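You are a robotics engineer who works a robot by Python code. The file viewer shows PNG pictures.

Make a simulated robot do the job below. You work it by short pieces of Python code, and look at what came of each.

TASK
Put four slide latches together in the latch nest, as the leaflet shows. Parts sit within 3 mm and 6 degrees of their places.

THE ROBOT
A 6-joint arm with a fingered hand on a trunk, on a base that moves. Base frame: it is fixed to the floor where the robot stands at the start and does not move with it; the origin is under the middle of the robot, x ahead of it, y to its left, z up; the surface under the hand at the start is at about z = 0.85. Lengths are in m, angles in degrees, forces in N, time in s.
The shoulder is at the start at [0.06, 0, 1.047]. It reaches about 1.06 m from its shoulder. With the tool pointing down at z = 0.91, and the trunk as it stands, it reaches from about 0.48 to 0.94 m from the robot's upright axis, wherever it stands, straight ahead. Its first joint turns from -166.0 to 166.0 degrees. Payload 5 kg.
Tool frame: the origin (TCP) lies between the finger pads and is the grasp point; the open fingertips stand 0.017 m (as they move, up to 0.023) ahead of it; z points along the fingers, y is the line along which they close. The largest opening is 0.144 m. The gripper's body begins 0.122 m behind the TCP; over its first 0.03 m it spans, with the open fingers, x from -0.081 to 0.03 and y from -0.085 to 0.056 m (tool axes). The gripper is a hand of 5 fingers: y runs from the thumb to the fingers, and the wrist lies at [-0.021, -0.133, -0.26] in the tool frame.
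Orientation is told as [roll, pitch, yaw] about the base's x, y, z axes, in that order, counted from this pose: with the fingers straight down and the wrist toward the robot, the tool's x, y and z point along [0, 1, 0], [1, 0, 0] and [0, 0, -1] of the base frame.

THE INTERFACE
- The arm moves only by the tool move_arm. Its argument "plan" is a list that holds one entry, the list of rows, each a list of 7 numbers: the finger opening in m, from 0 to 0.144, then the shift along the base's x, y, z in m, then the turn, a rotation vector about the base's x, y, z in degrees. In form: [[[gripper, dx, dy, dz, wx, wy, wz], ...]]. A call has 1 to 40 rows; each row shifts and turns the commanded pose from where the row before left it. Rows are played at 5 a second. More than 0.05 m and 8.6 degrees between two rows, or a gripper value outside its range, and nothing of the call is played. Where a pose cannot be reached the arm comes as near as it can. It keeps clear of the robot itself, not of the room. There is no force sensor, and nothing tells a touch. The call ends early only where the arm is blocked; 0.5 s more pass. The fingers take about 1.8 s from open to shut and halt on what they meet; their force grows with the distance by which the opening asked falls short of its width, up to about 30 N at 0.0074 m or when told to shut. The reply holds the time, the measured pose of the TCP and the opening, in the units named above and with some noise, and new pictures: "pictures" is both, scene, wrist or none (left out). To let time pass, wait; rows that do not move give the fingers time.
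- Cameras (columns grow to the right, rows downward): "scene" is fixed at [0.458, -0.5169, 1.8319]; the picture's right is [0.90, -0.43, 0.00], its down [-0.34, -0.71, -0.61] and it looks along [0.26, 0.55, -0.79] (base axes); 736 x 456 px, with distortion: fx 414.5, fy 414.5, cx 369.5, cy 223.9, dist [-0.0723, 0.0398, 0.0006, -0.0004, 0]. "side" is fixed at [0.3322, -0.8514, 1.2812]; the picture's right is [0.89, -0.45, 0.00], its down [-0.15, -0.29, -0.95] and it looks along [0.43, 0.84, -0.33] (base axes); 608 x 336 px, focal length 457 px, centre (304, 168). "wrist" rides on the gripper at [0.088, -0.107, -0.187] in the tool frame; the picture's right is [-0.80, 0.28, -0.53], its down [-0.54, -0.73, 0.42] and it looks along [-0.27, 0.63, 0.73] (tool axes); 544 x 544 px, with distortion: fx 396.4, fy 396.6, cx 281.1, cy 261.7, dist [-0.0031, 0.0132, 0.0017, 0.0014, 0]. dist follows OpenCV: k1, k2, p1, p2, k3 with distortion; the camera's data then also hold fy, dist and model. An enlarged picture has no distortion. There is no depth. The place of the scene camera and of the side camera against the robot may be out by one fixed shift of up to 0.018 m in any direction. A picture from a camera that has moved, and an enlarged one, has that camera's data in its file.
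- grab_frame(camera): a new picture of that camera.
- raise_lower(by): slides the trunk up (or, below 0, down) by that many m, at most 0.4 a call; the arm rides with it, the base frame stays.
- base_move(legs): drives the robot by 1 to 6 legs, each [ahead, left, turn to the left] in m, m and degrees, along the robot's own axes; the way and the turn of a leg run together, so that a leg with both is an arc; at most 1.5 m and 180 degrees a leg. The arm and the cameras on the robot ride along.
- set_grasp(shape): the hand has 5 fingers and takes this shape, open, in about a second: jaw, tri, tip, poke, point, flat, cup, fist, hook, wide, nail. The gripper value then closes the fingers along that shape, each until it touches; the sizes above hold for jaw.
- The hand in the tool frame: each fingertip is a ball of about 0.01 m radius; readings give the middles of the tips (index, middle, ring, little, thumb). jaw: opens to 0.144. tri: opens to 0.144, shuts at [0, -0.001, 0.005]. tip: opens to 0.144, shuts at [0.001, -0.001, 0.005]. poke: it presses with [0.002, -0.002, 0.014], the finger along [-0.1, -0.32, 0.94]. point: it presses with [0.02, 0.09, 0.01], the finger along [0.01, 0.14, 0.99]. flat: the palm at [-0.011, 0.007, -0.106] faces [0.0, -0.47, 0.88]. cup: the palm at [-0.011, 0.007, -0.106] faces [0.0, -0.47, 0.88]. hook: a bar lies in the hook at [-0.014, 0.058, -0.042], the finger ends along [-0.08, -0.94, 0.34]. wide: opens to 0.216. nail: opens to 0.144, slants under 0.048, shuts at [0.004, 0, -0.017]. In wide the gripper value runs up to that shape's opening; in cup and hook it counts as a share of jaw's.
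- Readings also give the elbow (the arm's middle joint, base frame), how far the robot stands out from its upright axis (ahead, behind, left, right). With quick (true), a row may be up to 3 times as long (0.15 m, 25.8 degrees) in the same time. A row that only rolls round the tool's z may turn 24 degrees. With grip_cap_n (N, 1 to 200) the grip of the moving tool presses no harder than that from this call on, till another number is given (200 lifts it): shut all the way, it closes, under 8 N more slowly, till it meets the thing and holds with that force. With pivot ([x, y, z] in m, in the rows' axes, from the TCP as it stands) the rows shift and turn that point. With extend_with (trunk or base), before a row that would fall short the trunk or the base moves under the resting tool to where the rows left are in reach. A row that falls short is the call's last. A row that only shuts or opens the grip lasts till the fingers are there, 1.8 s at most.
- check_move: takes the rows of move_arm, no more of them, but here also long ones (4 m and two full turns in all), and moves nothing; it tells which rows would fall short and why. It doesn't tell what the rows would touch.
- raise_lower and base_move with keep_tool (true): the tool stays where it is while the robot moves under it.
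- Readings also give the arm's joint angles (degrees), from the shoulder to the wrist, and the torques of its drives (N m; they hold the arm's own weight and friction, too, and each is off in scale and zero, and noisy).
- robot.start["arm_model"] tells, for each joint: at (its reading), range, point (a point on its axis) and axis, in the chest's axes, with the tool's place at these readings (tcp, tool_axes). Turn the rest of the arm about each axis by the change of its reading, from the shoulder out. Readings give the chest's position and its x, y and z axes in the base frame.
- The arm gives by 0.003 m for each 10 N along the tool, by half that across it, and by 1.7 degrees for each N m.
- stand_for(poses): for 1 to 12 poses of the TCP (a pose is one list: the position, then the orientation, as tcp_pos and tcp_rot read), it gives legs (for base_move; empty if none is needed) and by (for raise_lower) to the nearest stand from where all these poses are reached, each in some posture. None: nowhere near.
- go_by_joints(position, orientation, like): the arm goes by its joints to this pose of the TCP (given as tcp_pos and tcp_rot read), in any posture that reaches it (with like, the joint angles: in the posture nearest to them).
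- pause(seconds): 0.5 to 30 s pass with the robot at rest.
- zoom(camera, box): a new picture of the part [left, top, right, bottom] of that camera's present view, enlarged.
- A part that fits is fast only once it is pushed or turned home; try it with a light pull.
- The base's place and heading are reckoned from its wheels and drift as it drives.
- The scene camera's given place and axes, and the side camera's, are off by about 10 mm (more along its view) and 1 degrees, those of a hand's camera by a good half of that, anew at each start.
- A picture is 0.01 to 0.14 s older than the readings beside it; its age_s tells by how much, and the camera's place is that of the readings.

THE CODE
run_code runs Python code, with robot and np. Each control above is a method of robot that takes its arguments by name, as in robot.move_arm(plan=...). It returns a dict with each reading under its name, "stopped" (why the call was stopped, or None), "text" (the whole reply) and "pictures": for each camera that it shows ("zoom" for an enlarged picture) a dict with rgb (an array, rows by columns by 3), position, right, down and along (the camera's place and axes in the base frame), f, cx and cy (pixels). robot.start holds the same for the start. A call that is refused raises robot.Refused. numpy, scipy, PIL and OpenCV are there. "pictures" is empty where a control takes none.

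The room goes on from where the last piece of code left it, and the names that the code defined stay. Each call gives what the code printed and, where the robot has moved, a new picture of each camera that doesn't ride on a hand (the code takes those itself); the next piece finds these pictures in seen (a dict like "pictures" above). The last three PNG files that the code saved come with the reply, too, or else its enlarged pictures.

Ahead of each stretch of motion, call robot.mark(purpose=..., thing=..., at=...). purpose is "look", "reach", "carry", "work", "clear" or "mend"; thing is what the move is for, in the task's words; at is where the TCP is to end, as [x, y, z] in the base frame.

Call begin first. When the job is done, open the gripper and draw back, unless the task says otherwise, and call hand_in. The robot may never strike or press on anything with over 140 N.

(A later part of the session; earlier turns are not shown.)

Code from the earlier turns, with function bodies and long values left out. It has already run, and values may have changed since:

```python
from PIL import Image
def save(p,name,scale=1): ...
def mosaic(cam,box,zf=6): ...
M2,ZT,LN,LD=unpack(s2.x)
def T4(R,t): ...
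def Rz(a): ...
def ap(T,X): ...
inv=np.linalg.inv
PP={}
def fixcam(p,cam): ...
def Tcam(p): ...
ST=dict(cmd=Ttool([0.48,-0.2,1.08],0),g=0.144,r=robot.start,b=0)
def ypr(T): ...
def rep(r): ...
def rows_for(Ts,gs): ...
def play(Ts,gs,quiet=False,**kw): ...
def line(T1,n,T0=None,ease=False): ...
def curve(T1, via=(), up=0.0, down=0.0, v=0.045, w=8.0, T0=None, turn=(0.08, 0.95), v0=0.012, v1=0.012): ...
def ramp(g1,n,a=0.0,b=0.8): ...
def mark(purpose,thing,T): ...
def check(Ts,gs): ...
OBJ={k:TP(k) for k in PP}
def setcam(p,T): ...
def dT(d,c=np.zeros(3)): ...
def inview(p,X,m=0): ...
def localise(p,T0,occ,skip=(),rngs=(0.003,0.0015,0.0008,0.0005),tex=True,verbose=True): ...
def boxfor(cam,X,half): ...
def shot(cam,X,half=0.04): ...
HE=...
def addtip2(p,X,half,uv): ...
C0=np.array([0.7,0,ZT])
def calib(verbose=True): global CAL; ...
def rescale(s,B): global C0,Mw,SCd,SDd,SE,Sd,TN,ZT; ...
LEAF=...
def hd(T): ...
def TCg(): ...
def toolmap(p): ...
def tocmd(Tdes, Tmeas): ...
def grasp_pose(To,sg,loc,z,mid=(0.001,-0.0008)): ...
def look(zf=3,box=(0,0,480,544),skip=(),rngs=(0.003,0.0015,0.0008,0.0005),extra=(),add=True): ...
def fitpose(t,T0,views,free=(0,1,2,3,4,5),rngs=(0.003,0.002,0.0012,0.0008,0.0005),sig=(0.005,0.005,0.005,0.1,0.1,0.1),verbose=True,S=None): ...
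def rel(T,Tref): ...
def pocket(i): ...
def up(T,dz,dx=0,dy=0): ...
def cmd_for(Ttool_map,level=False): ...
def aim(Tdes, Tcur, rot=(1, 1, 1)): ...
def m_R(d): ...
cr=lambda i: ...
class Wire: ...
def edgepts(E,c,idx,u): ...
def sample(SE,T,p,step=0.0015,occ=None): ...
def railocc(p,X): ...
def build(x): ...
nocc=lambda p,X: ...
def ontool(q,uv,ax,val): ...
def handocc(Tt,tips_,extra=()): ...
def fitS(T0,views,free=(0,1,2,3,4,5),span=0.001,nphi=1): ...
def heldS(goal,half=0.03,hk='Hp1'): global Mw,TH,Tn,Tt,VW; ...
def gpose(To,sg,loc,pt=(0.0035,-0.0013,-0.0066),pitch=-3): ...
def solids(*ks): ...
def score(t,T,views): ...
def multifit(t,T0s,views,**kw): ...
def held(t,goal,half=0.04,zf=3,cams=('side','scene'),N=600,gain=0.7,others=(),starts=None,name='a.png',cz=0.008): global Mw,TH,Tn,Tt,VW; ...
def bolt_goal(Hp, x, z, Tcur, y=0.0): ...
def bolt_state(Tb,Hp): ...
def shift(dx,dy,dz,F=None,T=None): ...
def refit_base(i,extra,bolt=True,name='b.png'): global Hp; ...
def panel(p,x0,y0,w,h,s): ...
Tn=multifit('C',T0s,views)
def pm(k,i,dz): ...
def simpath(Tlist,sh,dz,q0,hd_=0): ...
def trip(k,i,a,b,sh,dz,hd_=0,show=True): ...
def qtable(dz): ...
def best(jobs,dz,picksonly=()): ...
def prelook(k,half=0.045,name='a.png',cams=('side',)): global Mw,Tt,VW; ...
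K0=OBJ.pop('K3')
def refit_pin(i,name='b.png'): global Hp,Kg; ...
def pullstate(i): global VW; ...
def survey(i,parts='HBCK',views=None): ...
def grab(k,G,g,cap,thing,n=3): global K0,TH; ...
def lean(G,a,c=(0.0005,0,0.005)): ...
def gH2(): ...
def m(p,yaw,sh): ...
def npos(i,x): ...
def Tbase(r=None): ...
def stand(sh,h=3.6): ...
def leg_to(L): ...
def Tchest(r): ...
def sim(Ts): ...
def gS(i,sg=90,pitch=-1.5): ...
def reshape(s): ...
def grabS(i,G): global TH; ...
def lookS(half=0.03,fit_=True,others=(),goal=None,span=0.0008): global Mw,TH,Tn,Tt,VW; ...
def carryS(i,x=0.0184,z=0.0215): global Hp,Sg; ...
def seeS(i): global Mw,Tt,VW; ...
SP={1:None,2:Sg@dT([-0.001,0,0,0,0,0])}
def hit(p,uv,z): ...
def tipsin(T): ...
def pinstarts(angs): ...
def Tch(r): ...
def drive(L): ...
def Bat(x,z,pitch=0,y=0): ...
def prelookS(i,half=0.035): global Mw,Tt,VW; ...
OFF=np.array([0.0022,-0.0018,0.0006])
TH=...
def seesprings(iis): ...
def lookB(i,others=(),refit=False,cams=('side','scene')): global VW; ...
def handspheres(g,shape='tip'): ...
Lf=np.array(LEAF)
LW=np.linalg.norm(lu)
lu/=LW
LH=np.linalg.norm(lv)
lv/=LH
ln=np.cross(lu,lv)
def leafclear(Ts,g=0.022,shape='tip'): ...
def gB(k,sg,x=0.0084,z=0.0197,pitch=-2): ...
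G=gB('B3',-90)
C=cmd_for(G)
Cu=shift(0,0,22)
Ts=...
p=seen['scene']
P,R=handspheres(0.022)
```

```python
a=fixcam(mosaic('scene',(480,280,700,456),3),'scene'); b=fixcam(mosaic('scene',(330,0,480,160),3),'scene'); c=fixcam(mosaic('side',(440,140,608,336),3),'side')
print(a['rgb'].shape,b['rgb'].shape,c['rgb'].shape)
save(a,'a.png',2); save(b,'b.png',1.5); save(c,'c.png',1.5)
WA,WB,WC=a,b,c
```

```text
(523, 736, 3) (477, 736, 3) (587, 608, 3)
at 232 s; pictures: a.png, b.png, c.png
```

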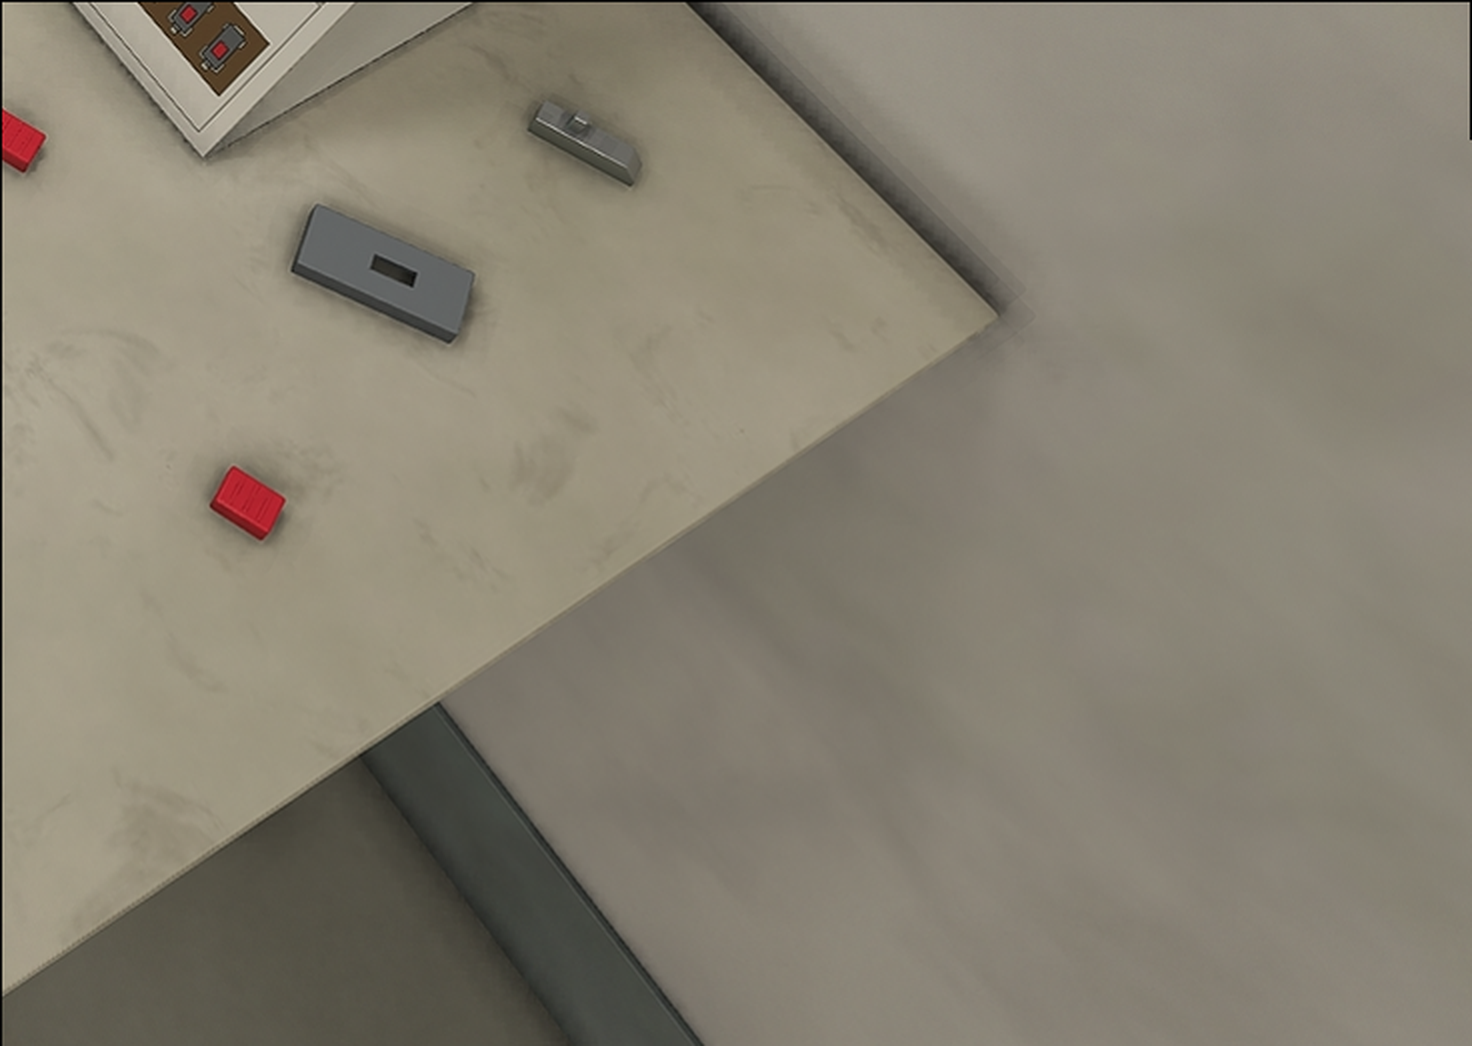

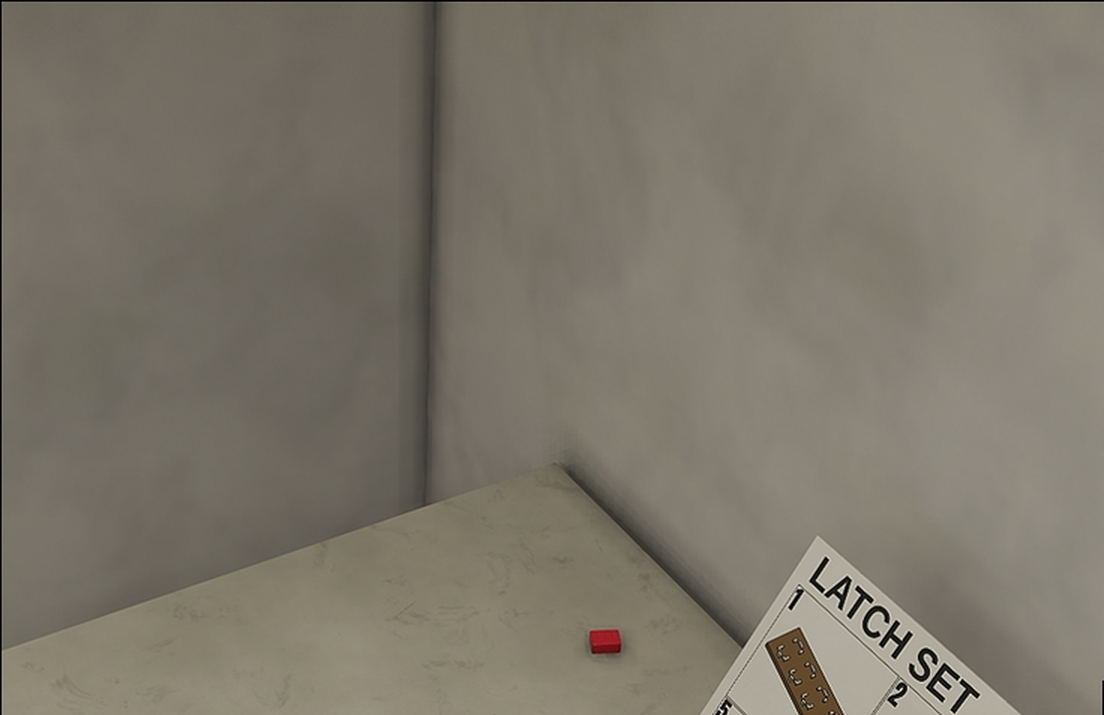

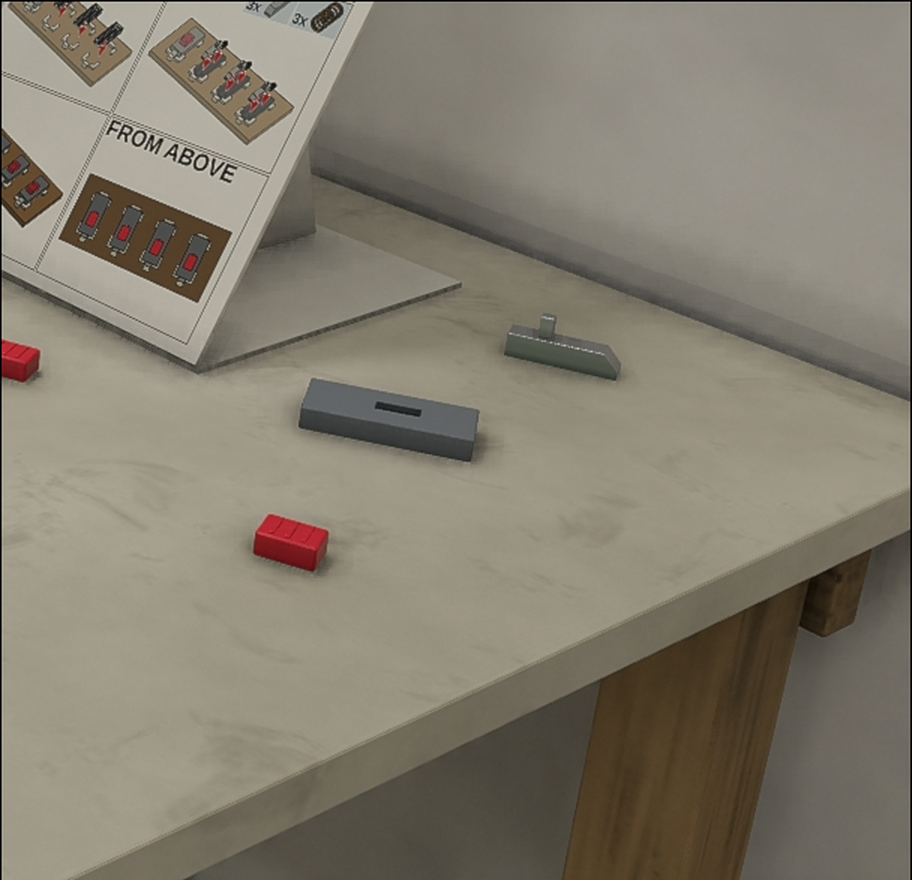

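```python
for uv in ((362,755),(572,1044)): print('skirting foot',hit(WA,np.array(uv)/2,0).round(3))
for uv in ((688,2),(1000,316)): print('table rear edge',hit(WA,np.array(uv)/2,ZT).round(3))
print('table far left',hit(WB,np.array((557,463))/1.5,ZT).round(3))
e=hit(WA,np.array((1000,316))/2,ZT); nn=np.array([np.cos(np.radians(3.62)),np.sin(np.radians(3.62)),0])
print('foot behind edge',[(hit(WA,np.array(uv)/2,0)-e)@nn for uv in ((362,755),(572,1044))])
print('hand before edge',-(((ap(G,P)-e)@nn)+R).max())
```

```text
skirting foot [ 1.268 -0.41   0.   ]
skirting foot [ 1.279 -0.617  0.   ]
table rear edge [ 1.251 -0.261  0.851]
table rear edge [ 1.261 -0.439  0.851]
table far left [1.192 0.658 0.851]
foot behind edge [np.float64(0.008927840905894125), np.float64(0.006643684328512153)]
hand before edge 0.02670629202930004
at 232 s; pictures: none, as the robot has not moved
```

```python
mark('reach','bolt',cmd_for(G))
play(Ts,[0.022]*len(Ts))
survey(4); seesprings((2,4)); Image.open('a.png').save('c.png')
prelook('B3',half=0.04,cams=('side','scene'))
```

```text
t 237.1 stopped None tcp [1.152, -0.2954, 0.8944] [0.2, -2.2, 25.2] open 0.0213 cmd [ 1.151  -0.2952  0.8944] [ 0.   -2.   25.19]
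  tips [0.0008, 0.0207, 0.006] [-0.0002, -0.0232, 0.0051] q [20.8, 56.2, 0.0, 47.8, 18.1, 58.6, -74.0] chest [0.2808, -0.1665, 1.0465]
Bp4 [-16.05   0.86   2.86   0.     0.     0.42] score 0.48
Hp4 [-0.3   0.88  0.1   0.    0.    0.17] score 0.51
fit S score 0.56 n 317 1.14
2 spring in housing [18.59 -0.31  8.62  8.28  0.   -0.21]
fit S score 0.28 n 313 1.02
4 spring in housing [ 16.04   1.29   8.53 -25.74   0.    -0.29]
loc [] tex 8 mad 0.55 inl 0.77 d mm [ 0.38  0.27 -2.16] deg [ 0.09 -0.07  0.76] sd [0.84 0.76 2.24] [0.475 0.464 0.364]
tool in map [ 1.1501 -0.2929  0.8921] [ 0.17 -2.38 26.01] minus cmd [-0.94  2.31 -2.3 ]
B3 moved [ 0.33 -0.38  0.    0.    0.    0.42] score 0.53
at 237 s; pictures: scene, side, c.png, a.png
```

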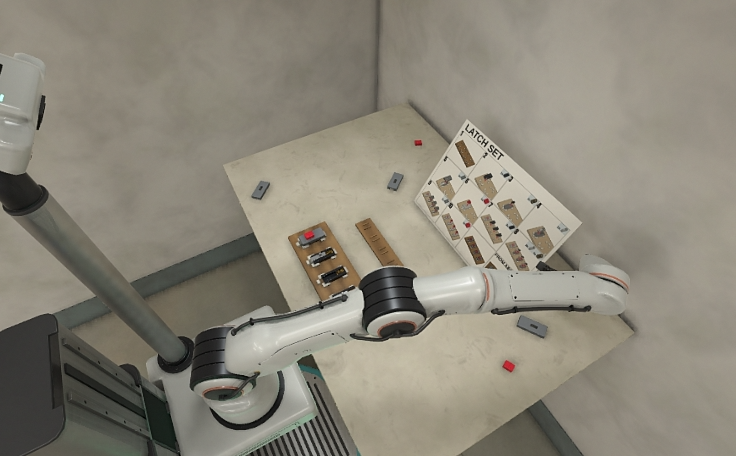

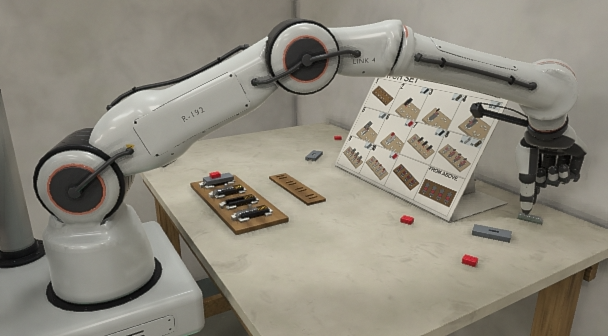

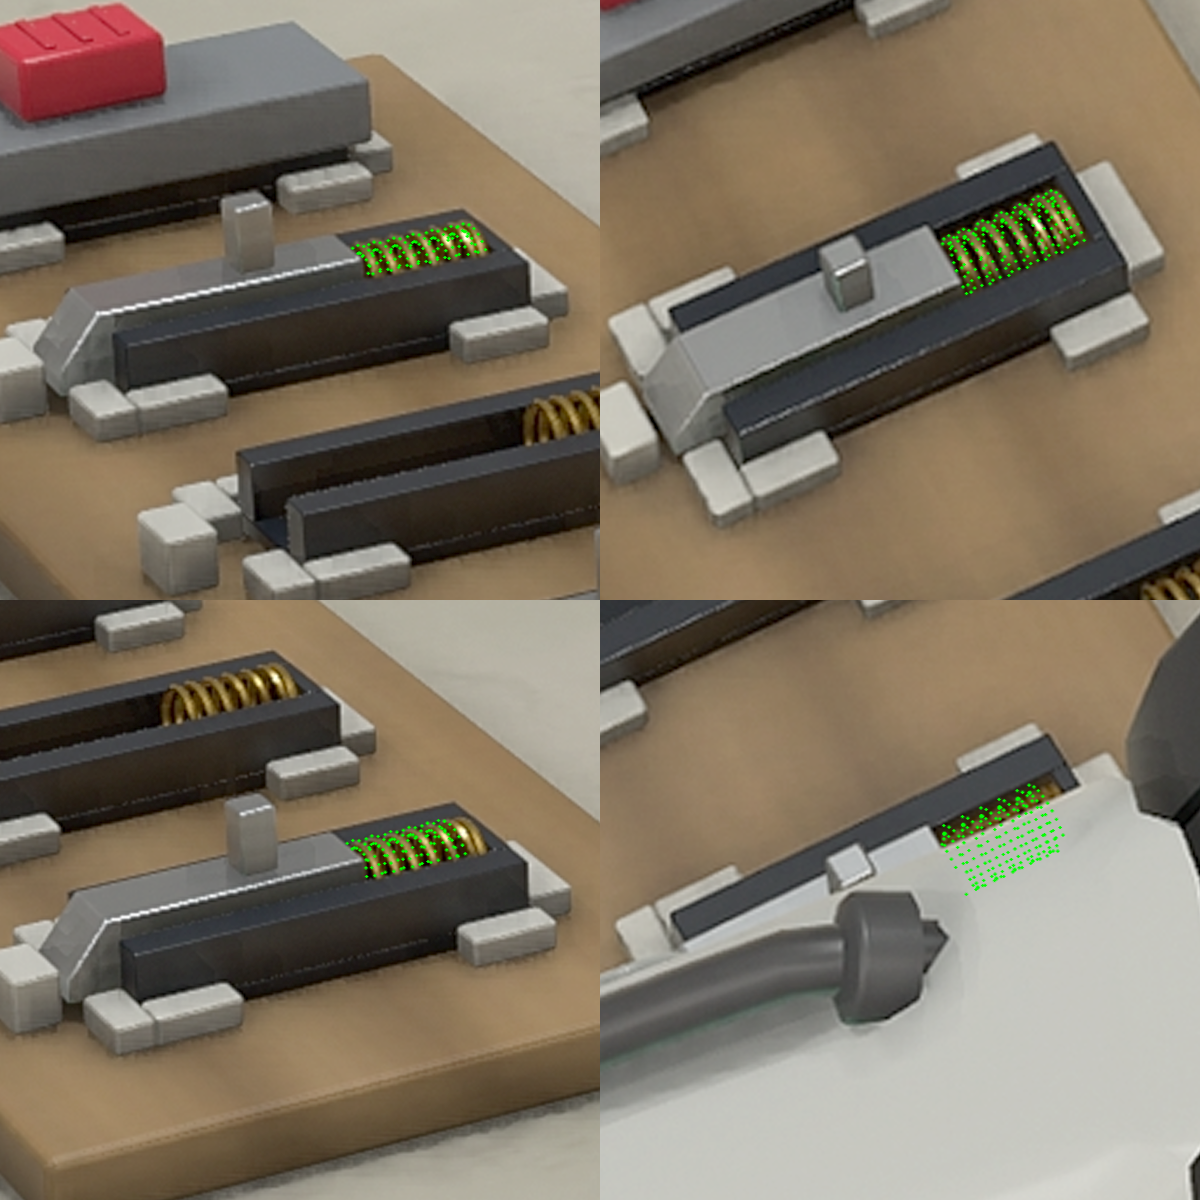

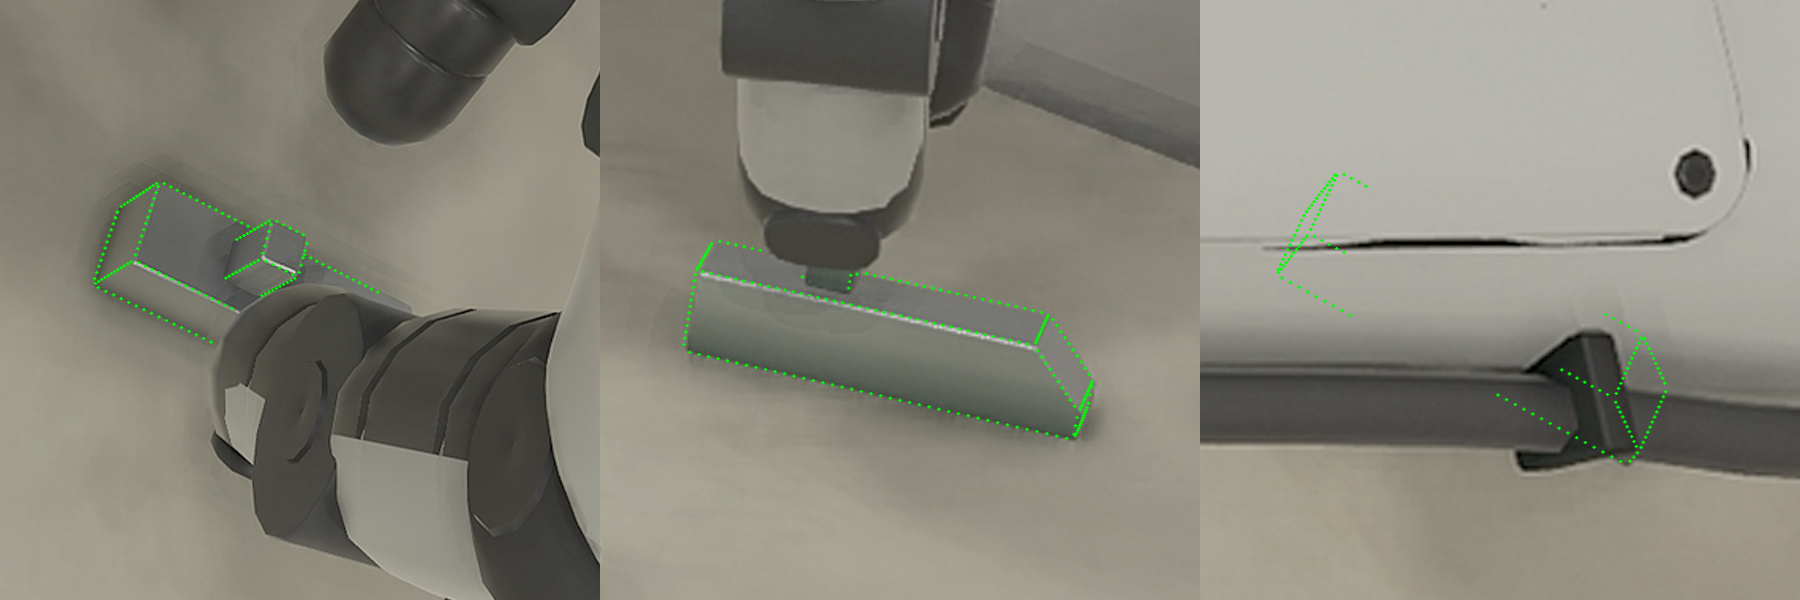

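```python
SP[4]=OBJ['Hp4']@T4(np.eye(3),[0.0186,0,0.00862])
HE.pop()
OBJ['B3']=T4(Rz(PP['B3'][2]),[PP['B3'][0],PP['B3'][1],ZT])
def readtool(n=12):
    ps=[];rs=[]
    for k in range(n):
        r=robot.grab_frame(camera='wrist'); p=r['pictures']['wrist']; Tg=Tcam(p)
        B=inv(CAL['B'][min(ST['b'],len(CAL['B'])-1)]); T0=B@Tg@CAL['dC']; T0[:3,3]=C0+(T0[:3,3]-C0)/CAL['s']; T=T0@inv(TCg()@CAL['dC']); ps.append(T[:3,3]); rs.append(ypr(T))
    print('by readings',np.mean(ps,0),np.std(ps,0),np.mean(rs,0)); return np.mean(ps,0)
pr=readtool()
Mw,Tt=look(add=False)
Mw,Tt=look(add=False)
print(ST['r']['time_s'], robot.grab_frame(camera='wrist').get('time_s'))
```

```text
by readings [ 1.1491 -0.2927  0.8944] [0. 0. 0.] [ 0.123  -2.285  25.2519]
loc ['B3'] tex 0 mad 0.47 inl 0.99 d mm [-0.09 -0.69 -0.76] deg [ 0.01 -0.43 -0.15] sd [0.7  0.26 0.94] [0.313 0.438 0.309]
tool in map [ 1.149  -0.2932  0.8934] [-0.05 -2.68 25.11] minus cmd [-2.02  1.94 -1.08]
loc ['B3'] tex 6 mad 0.54 inl 0.94 d mm [ 0.01 -0.59 -1.15] deg [ 0.17 -0.33  0.21] sd [0.27 0.17 0.4 ] [0.278 0.336 0.114]
tool in map [ 1.1493 -0.2933  0.8929] [ 0.13 -2.65 25.46] minus cmd [-1.67  1.84 -1.52]
237.1 None
at 237 s; pictures: 1859_zoom.png, 1860_zoom.png, 1861_zoom.png
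```

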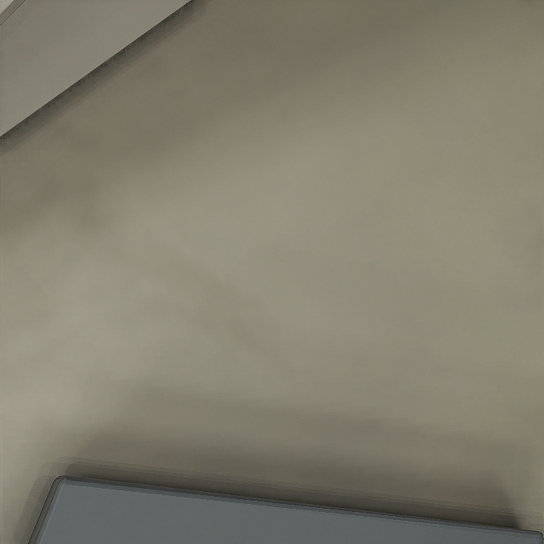

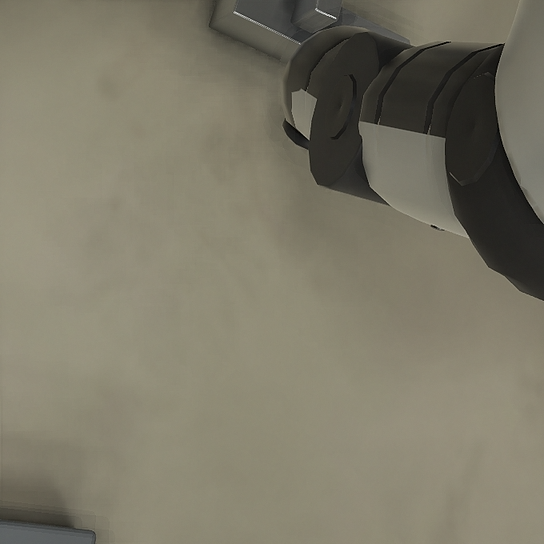

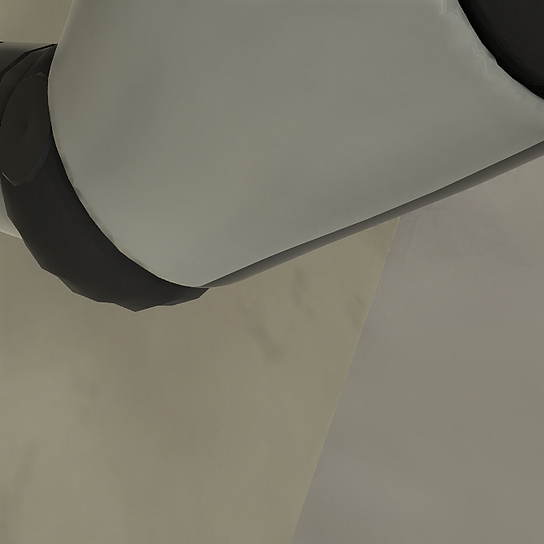

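```python
Tt[:3,3]=[1.1492,-0.2932,0.8933]
G=gB('B3',-90); print(((G[:3,3]-Tt[:3,3])*1000).round(2))
grab('B3',G,0.022,12,'bolt')
held('B',K0,half=0.035,cams=('side',),starts=[[0,0,0,0,0,0.05],[0,0,0,0,0,-0.05]]); HE.pop(); print('TH',rel(TH,np.eye(4))); tipsin(Tn)
```

```text
[ -0.39  -0.18 -17.46]
t 239.8 stopped None tcp [1.1499, -0.297, 0.8763] [0.2, -2.2, 25.2] open 0.0032 cmd [ 1.1506 -0.2954  0.877 ] [ 0.   -2.   25.19]
  tips [0.0021, 0.0103, 0.0059] [0.0003, -0.0109, 0.0041] q [20.9, 56.9, 0.0, 48.8, 19.5, 56.8, -74.8] chest [0.2808, -0.1665, 1.0465]
loc [] tex 7 mad 0.34 inl 0.85 d mm [ 0.66 -0.96 -2.57] deg [ 0.02 -0.08  0.13] sd [0.34 0.33 1.02] [0.408 0.464 0.183]
tool in map [ 1.1499 -0.2939  0.8746] [ 0.02 -2.34 25.3 ] minus cmd [-0.73  1.47 -2.33]
scores [np.float64(0.39), np.float64(0.37), np.float64(0.27)]
moved in hand [ 0.74  1.12  1.3   3.24 -0.62  2.19]
vs goal [-0.23  0.27  0.09  2.9  -0.61  2.31]
TH [  -6.51   -1.6    23.07 -174.77    0.82   -5.66]
balls in part [  7.6 -11.1  18.1] [ 8.  10.3 18. ]
at 240 s; pictures: scene, side, a.png
```

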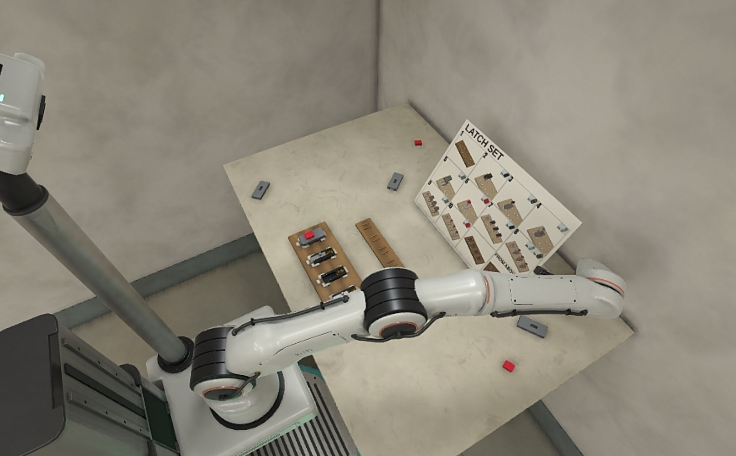

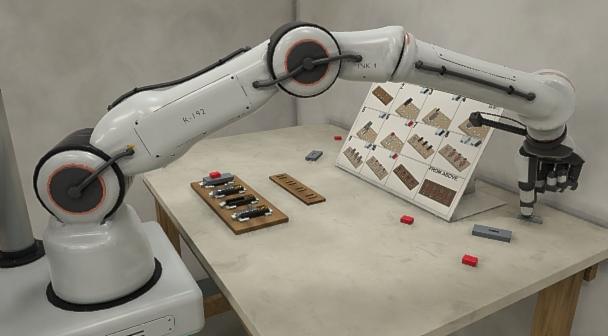

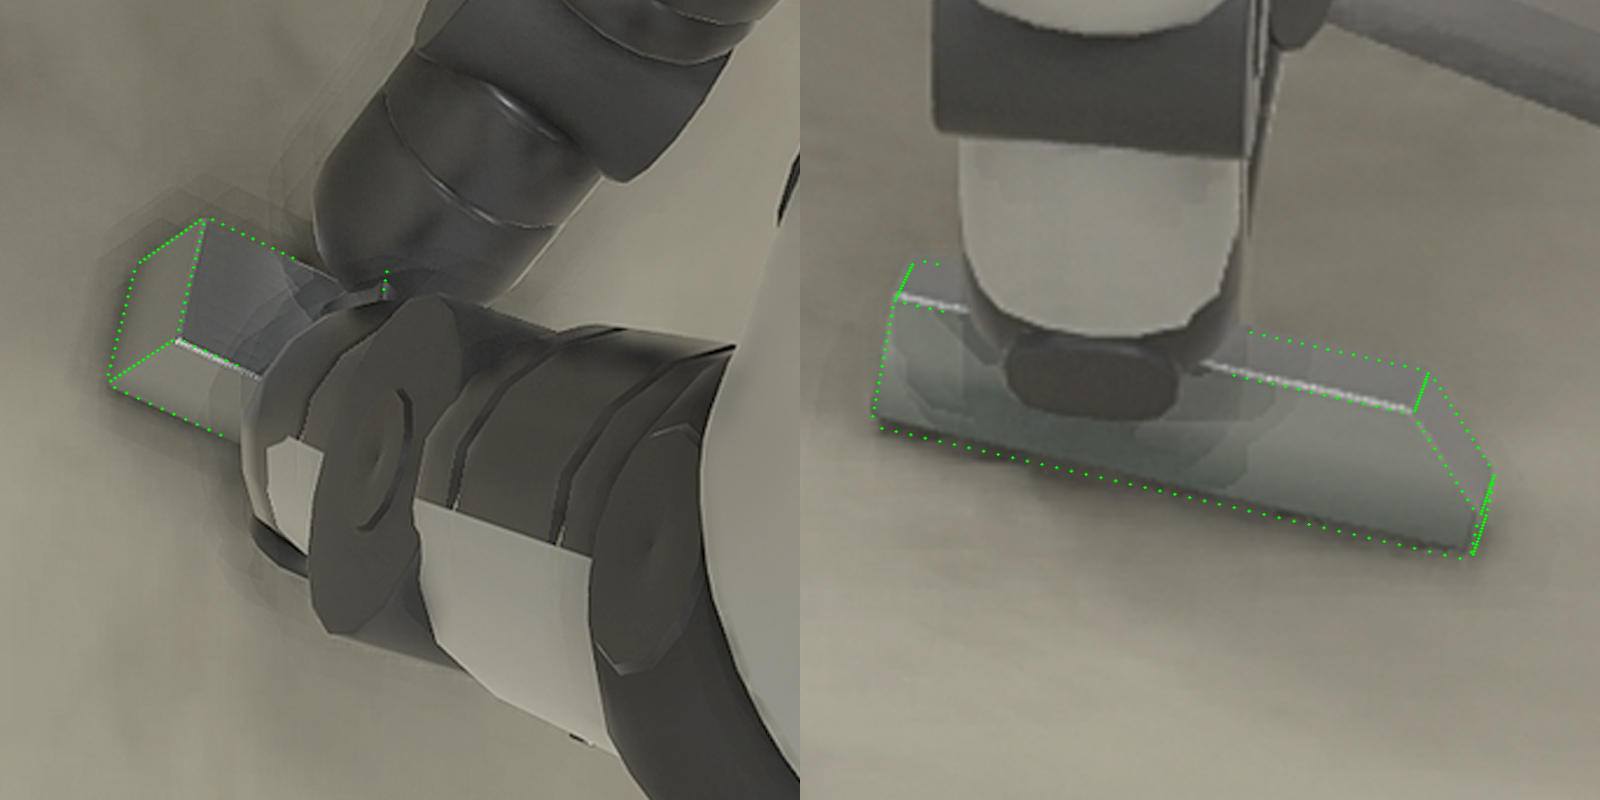

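```python
Hp=OBJ['Hp3']
THe=TH@dT([0,0,0,0,np.radians(-2),0],np.array([0.0078,0,0.0193])); 
Tt_=Tt.copy(); Tt[:3,3]=ST['cmd'][:3,3]-OFF
C=aim(Bat(-18.5,19,0.7),Tt@THe,rot=(0.5,1,1)); print(C[:3,3],ypr(C))
T1=ST['cmd'].copy(); T1[2,3]+=0.006; T2=ST['cmd'].copy(); T2[2,3]+=0.016
Ts=[T1,T2]+curve(C,via=[(1.04,-0.335,0.935),(0.86,-0.27,0.945)],up=0.035,down=0.04,T0=T2,v0=0.015,v=0.042,turn=(0.3,0.97),w=8)
print(np.c_[np.array([np.r_[T[:3,3],ypr(T)] for T in Ts]).round(3),leafclear(Ts,0.003)]); print(sim(Ts).round(0)); check(Ts,[0.0]*len(Ts))
```

```text
[0.6206 0.0337 0.9062] [ -1.7535  -4.2684 -91.6909]
[[  1.151  -0.295   0.883   0.     -2.     25.187  60.   ]
 [  1.151  -0.295   0.893   0.     -2.     25.187  60.   ]
 [  1.143  -0.298   0.912   0.     -2.     25.187  58.   ]
 [  1.112  -0.309   0.927   0.     -2.     25.187  46.   ]
 [  1.072  -0.316   0.933   0.     -2.     25.187  43.   ]
 [  1.03   -0.314   0.935   0.     -2.     25.187  48.   ]
 [  0.989  -0.31    0.938   0.     -2.     25.187  52.   ]
 [  0.948  -0.302   0.94   -0.029  -2.037  23.286  69.   ]
 [  0.913  -0.282   0.942  -0.147  -2.19   15.395  88.   ]
 [  0.883  -0.263   0.943  -0.266  -2.344   7.445 107.   ]
 [  0.857  -0.243   0.944  -0.385  -2.499  -0.505 127.   ]
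 [  0.835  -0.222   0.944  -0.505  -2.653  -8.455 146.   ]
 [  0.814  -0.202   0.945  -0.624  -2.807 -16.405 164.   ]
 [  0.794  -0.181   0.945  -0.743  -2.962 -24.356 181.   ]
 [  0.775  -0.159   0.945  -0.863  -3.116 -32.306 198.   ]
 [  0.757  -0.138   0.945  -0.982  -3.27  -40.256 215.   ]
 [  0.738  -0.116   0.946  -1.101  -3.424 -48.206 232.   ]
 [  0.72   -0.093   0.945  -1.22   -3.579 -56.156 249.   ]
 [  0.701  -0.069   0.945  -1.34   -3.733 -64.106 267.   ]
 [  0.682  -0.044   0.943  -1.459  -3.887 -72.056 286.   ]
 [  0.66   -0.017   0.941  -1.578  -4.042 -80.006 301.   ]
 [  0.638   0.012   0.935  -1.691  -4.188 -87.527 301.   ]
 [  0.623   0.031   0.922  -1.753  -4.268 -91.691 298.   ]
 [  0.621   0.034   0.906  -1.753  -4.268 -91.691 292.   ]]
[[ 20.  56.  49.  19.  57. -74.   0.]
 [ 20.  56.  48.  18.  58. -74.   0.]
 [ 21.  54.  50.  17.  59. -74.   0.]
 [ 23.  47.  59.  20.  58. -77.   0.]
 [ 24.  40.  71.  24.  55. -82.   0.]
 [ 25.  33.  81.  27.  52. -85.   0.]
 [ 27.  26.  91.  30.  51. -89.   0.]
 [ 27.  20. 100.  33.  47. -90.   0.]
 [ 25.  11. 111.  35.  38. -81.   0.]
 [ 22.   4. 120.  34.  29. -67.   0.]
 [ 18.  -2. 127.  23.  21. -44.   0.]
 [ 13.  -7. 132.  -4.  18.  -6.   0.]
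 [  6. -11. 136. -36.  21.  34.   0.]
 [ -1. -14. 138. -54.  31.  57.   0.]
 [ -9. -15. 139. -62.  43.  71.   0.]
 [-17. -14. 139. -66.  54.  80.   0.]
 [-24. -12. 137. -67.  66.  86.   0.]
 [-30.  -9. 135. -67.  76.  92.   0.]
 [-35.  -6. 131. -67.  85.  97.   0.]
 [-39.  -2. 128. -65.  94. 102.   0.]
 [-43.   2. 124. -62. 101. 107.   0.]
 [-46.   6. 120. -59. 106. 112.   0.]
 [-48.   9. 119. -56. 107. 116.   0.]
 [-49.  10. 119. -55. 105. 119.   0.]]
at 240 s; pictures: scene, side
```

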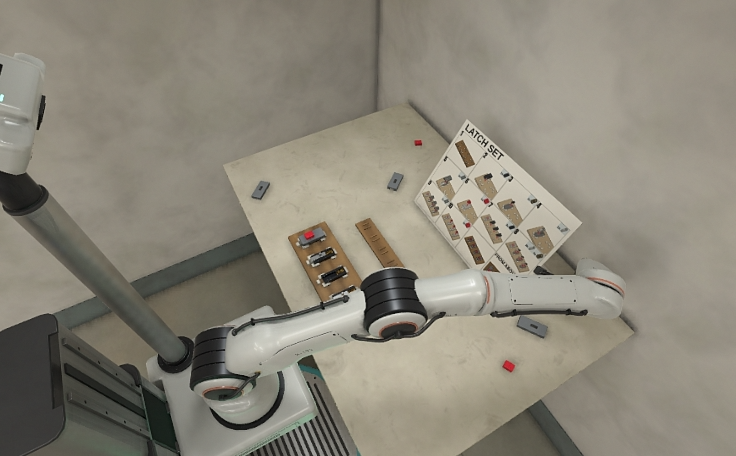

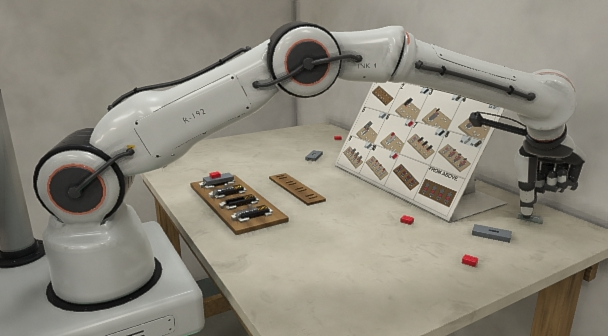

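```python
best=None
for t0 in (0.12,0.16,0.2,0.25):
    Tq=[T1,T2]+curve(C,via=[(1.04,-0.34,0.94),(0.88,-0.275,0.955)],up=0.035,down=0.045,T0=T2,v0=0.015,v=0.042,turn=(t0,0.97),w=7.5)
    s=sim(Tq); print(t0,len(Tq),leafclear(Tq,0.003).min(),s[:,4].min().round(0),s[:,2].max().round(0),np.abs(np.diff(s[:,:6],axis=0)).max(0).round(0))
    if t0==0.16: Ts=Tq
if leafclear(Ts,0.003).min()>30:
    mark('carry','bolt',shift(2,0,-16,T=C))
    play(Ts[:2],[0.0]*2)
    held('B',K0,half=0.04,cams=('side',),starts=pinstarts((-4,-8,-14))); HE.pop(); print('TH',rel(TH,np.eye(4))); tipsin(Tn)
```

```text
0.12 23 47.0 20.0 134.0 [ 7.  9. 14. 26. 11. 34.]
0.16 23 46.0 20.0 134.0 [ 7.  8. 13. 27. 11. 36.]
0.2 24 46.0 19.0 135.0 [ 7.  8. 12. 28. 11. 35.]
0.25 25 46.0 19.0 137.0 [ 7.  8. 11. 27. 11. 34.]
t 240.7 stopped None tcp [1.1504, -0.2966, 0.8925] [0.2, -2.2, 25.2] open 0.002 cmd [ 1.1506 -0.2954  0.893 ] [ 0.   -2.   25.19]
  tips [0.0021, 0.0103, 0.0059] [0.0005, -0.0127, 0.0042] q [20.9, 56.3, 0.0, 47.8, 18.2, 58.5, -74.1] chest [0.2808, -0.1665, 1.0465]
loc [] tex 12 mad 0.64 inl 0.90 d mm [ 1.3   0.29 -0.65] deg [ 0.12 -0.2   0.24] sd [0.46 0.35 1.03] [0.44  0.534 0.188]
tool in map [ 1.1496 -0.2943  0.8904] [ 0.12 -2.38 25.4 ] minus cmd [-1.    1.08 -2.56]
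scores [np.float64(0.45), np.float64(0.45), np.float64(0.45), np.float64(0.27)]
moved in hand [ 1.16  0.02  0.09 -0.82 -2.7   0.75]
vs goal [ 0.75  0.73 15.97  2.03 -3.44  3.03]
TH [  -5.37   -1.73   22.96 -175.58    3.58   -6.17]
balls in part [  7.2 -11.4  17.6] [ 8.2 11.7 17.4]
at 241 s; pictures: scene, side, a.png
```

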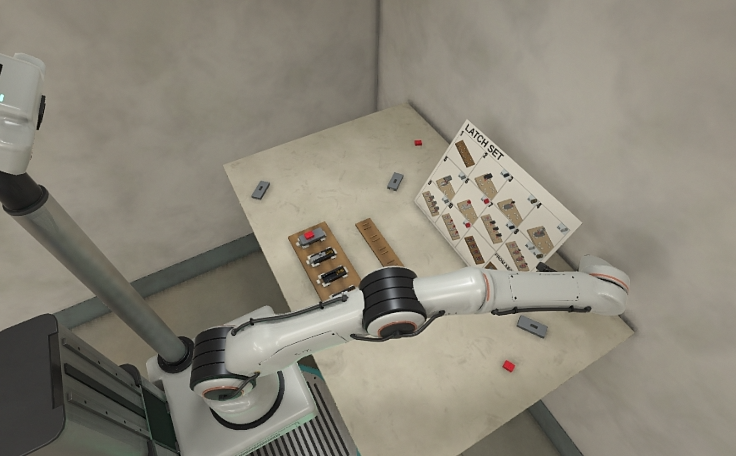

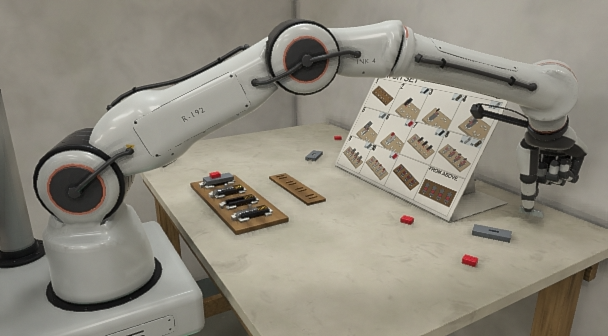

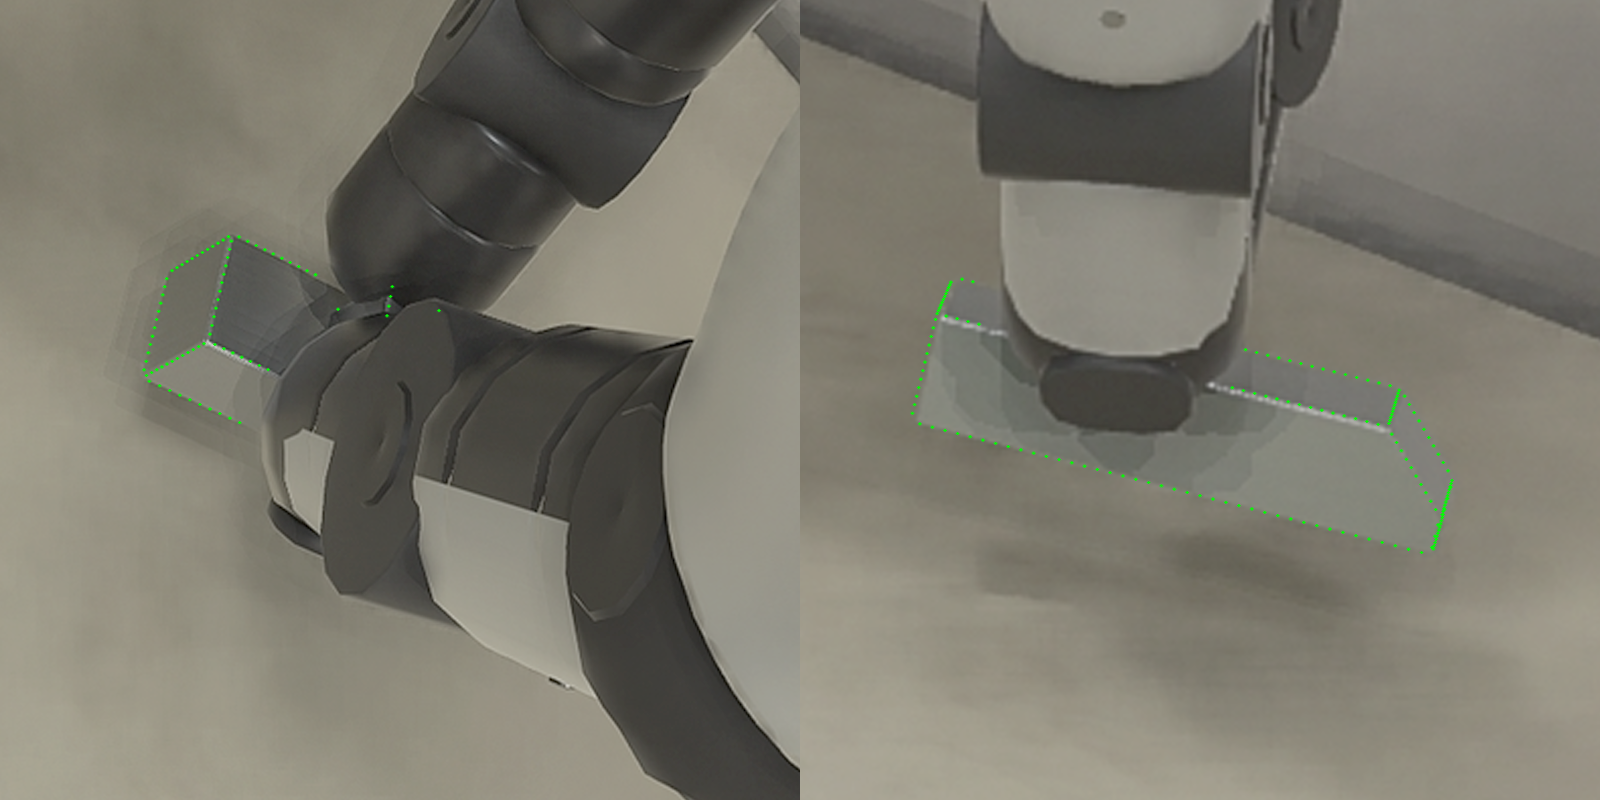

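```python
Tt[:3,3]=ST['cmd'][:3,3]-OFF
C=aim(Bat(-18.5,18,0.7),Tt@TH@dT([0,0,0,0,0,np.radians(-1.5)],np.array([0.008,0,0])),rot=(0.5,1,1)); print(C[:3,3],ypr(C))
Ts=curve(C,via=[(1.04,-0.34,0.94),(0.88,-0.275,0.955)],up=0.035,down=0.045,v0=0.012,v=0.042,turn=(0.16,0.97),w=7.5); print(leafclear(Ts,0.003).min()); check(Ts,[0]*len(Ts))
play(Ts,[0.0]*len(Ts))
lookB(3,refit=True)
```

```text
[0.6203 0.0332 0.9048] [ -2.526   -3.4481 -90.9902]
47.0
t 246.2 stopped None tcp [0.6207, 0.0335, 0.9045] [-2.3, -3.3, -91.2] open 0.0023 cmd [0.6203 0.0332 0.9048] [ -2.53  -3.45 -90.99]
  tips [0.0021, 0.0103, 0.0059] [0.0002, -0.0107, 0.0039] q [-47.6, 9.7, 0.0, 119.9, -54.1, 103.5, 117.9] chest [0.2788, -0.1645, 1.0452]
loc ['N', 'Hp3', 'Hp4', 'Hp2', 'Bp2', 'Bp4'] tex 82 mad 1.08 inl 0.77 d mm [ 1.6  -1.47 -0.55] deg [-0.05  0.01  0.07] sd [0.02 0.02 0.04] [0.021 0.019 0.01 ]
tool in map [0.6175 0.0355 0.9038] [ -2.34  -3.44 -91.07] minus cmd [-2.86  2.26 -0.97]
scores [np.float64(0.71), np.float64(0.7), np.float64(0.7), np.float64(0.7), np.float64(0.7)]
moved in hand [ 0.25 -0.56 -2.11 -0.32 -0.99 -2.26]
vs goal [-18.78  -0.03  15.5    0.96  -1.82  -1.08]
TH [  -4.94   -1.37   25.09 -175.77    4.38   -3.83]
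balls in part [  7.7 -10.7  19.5] [ 7.4 10.5 20. ]
fit H 395 0.69 0.96 sd [0.02 0.03 0.03]
housing [ 0.41  0.03  0.1   0.    0.   -0.18]
bolt in housing [-19.02  -0.09  15.5    0.96  -1.82  -0.65]
nose in pocket [-42.6    0.34  14.84] rear in housing [ 4.96 -0.37 16.26]
at 246 s; pictures: scene, side, a.png, b.png
```

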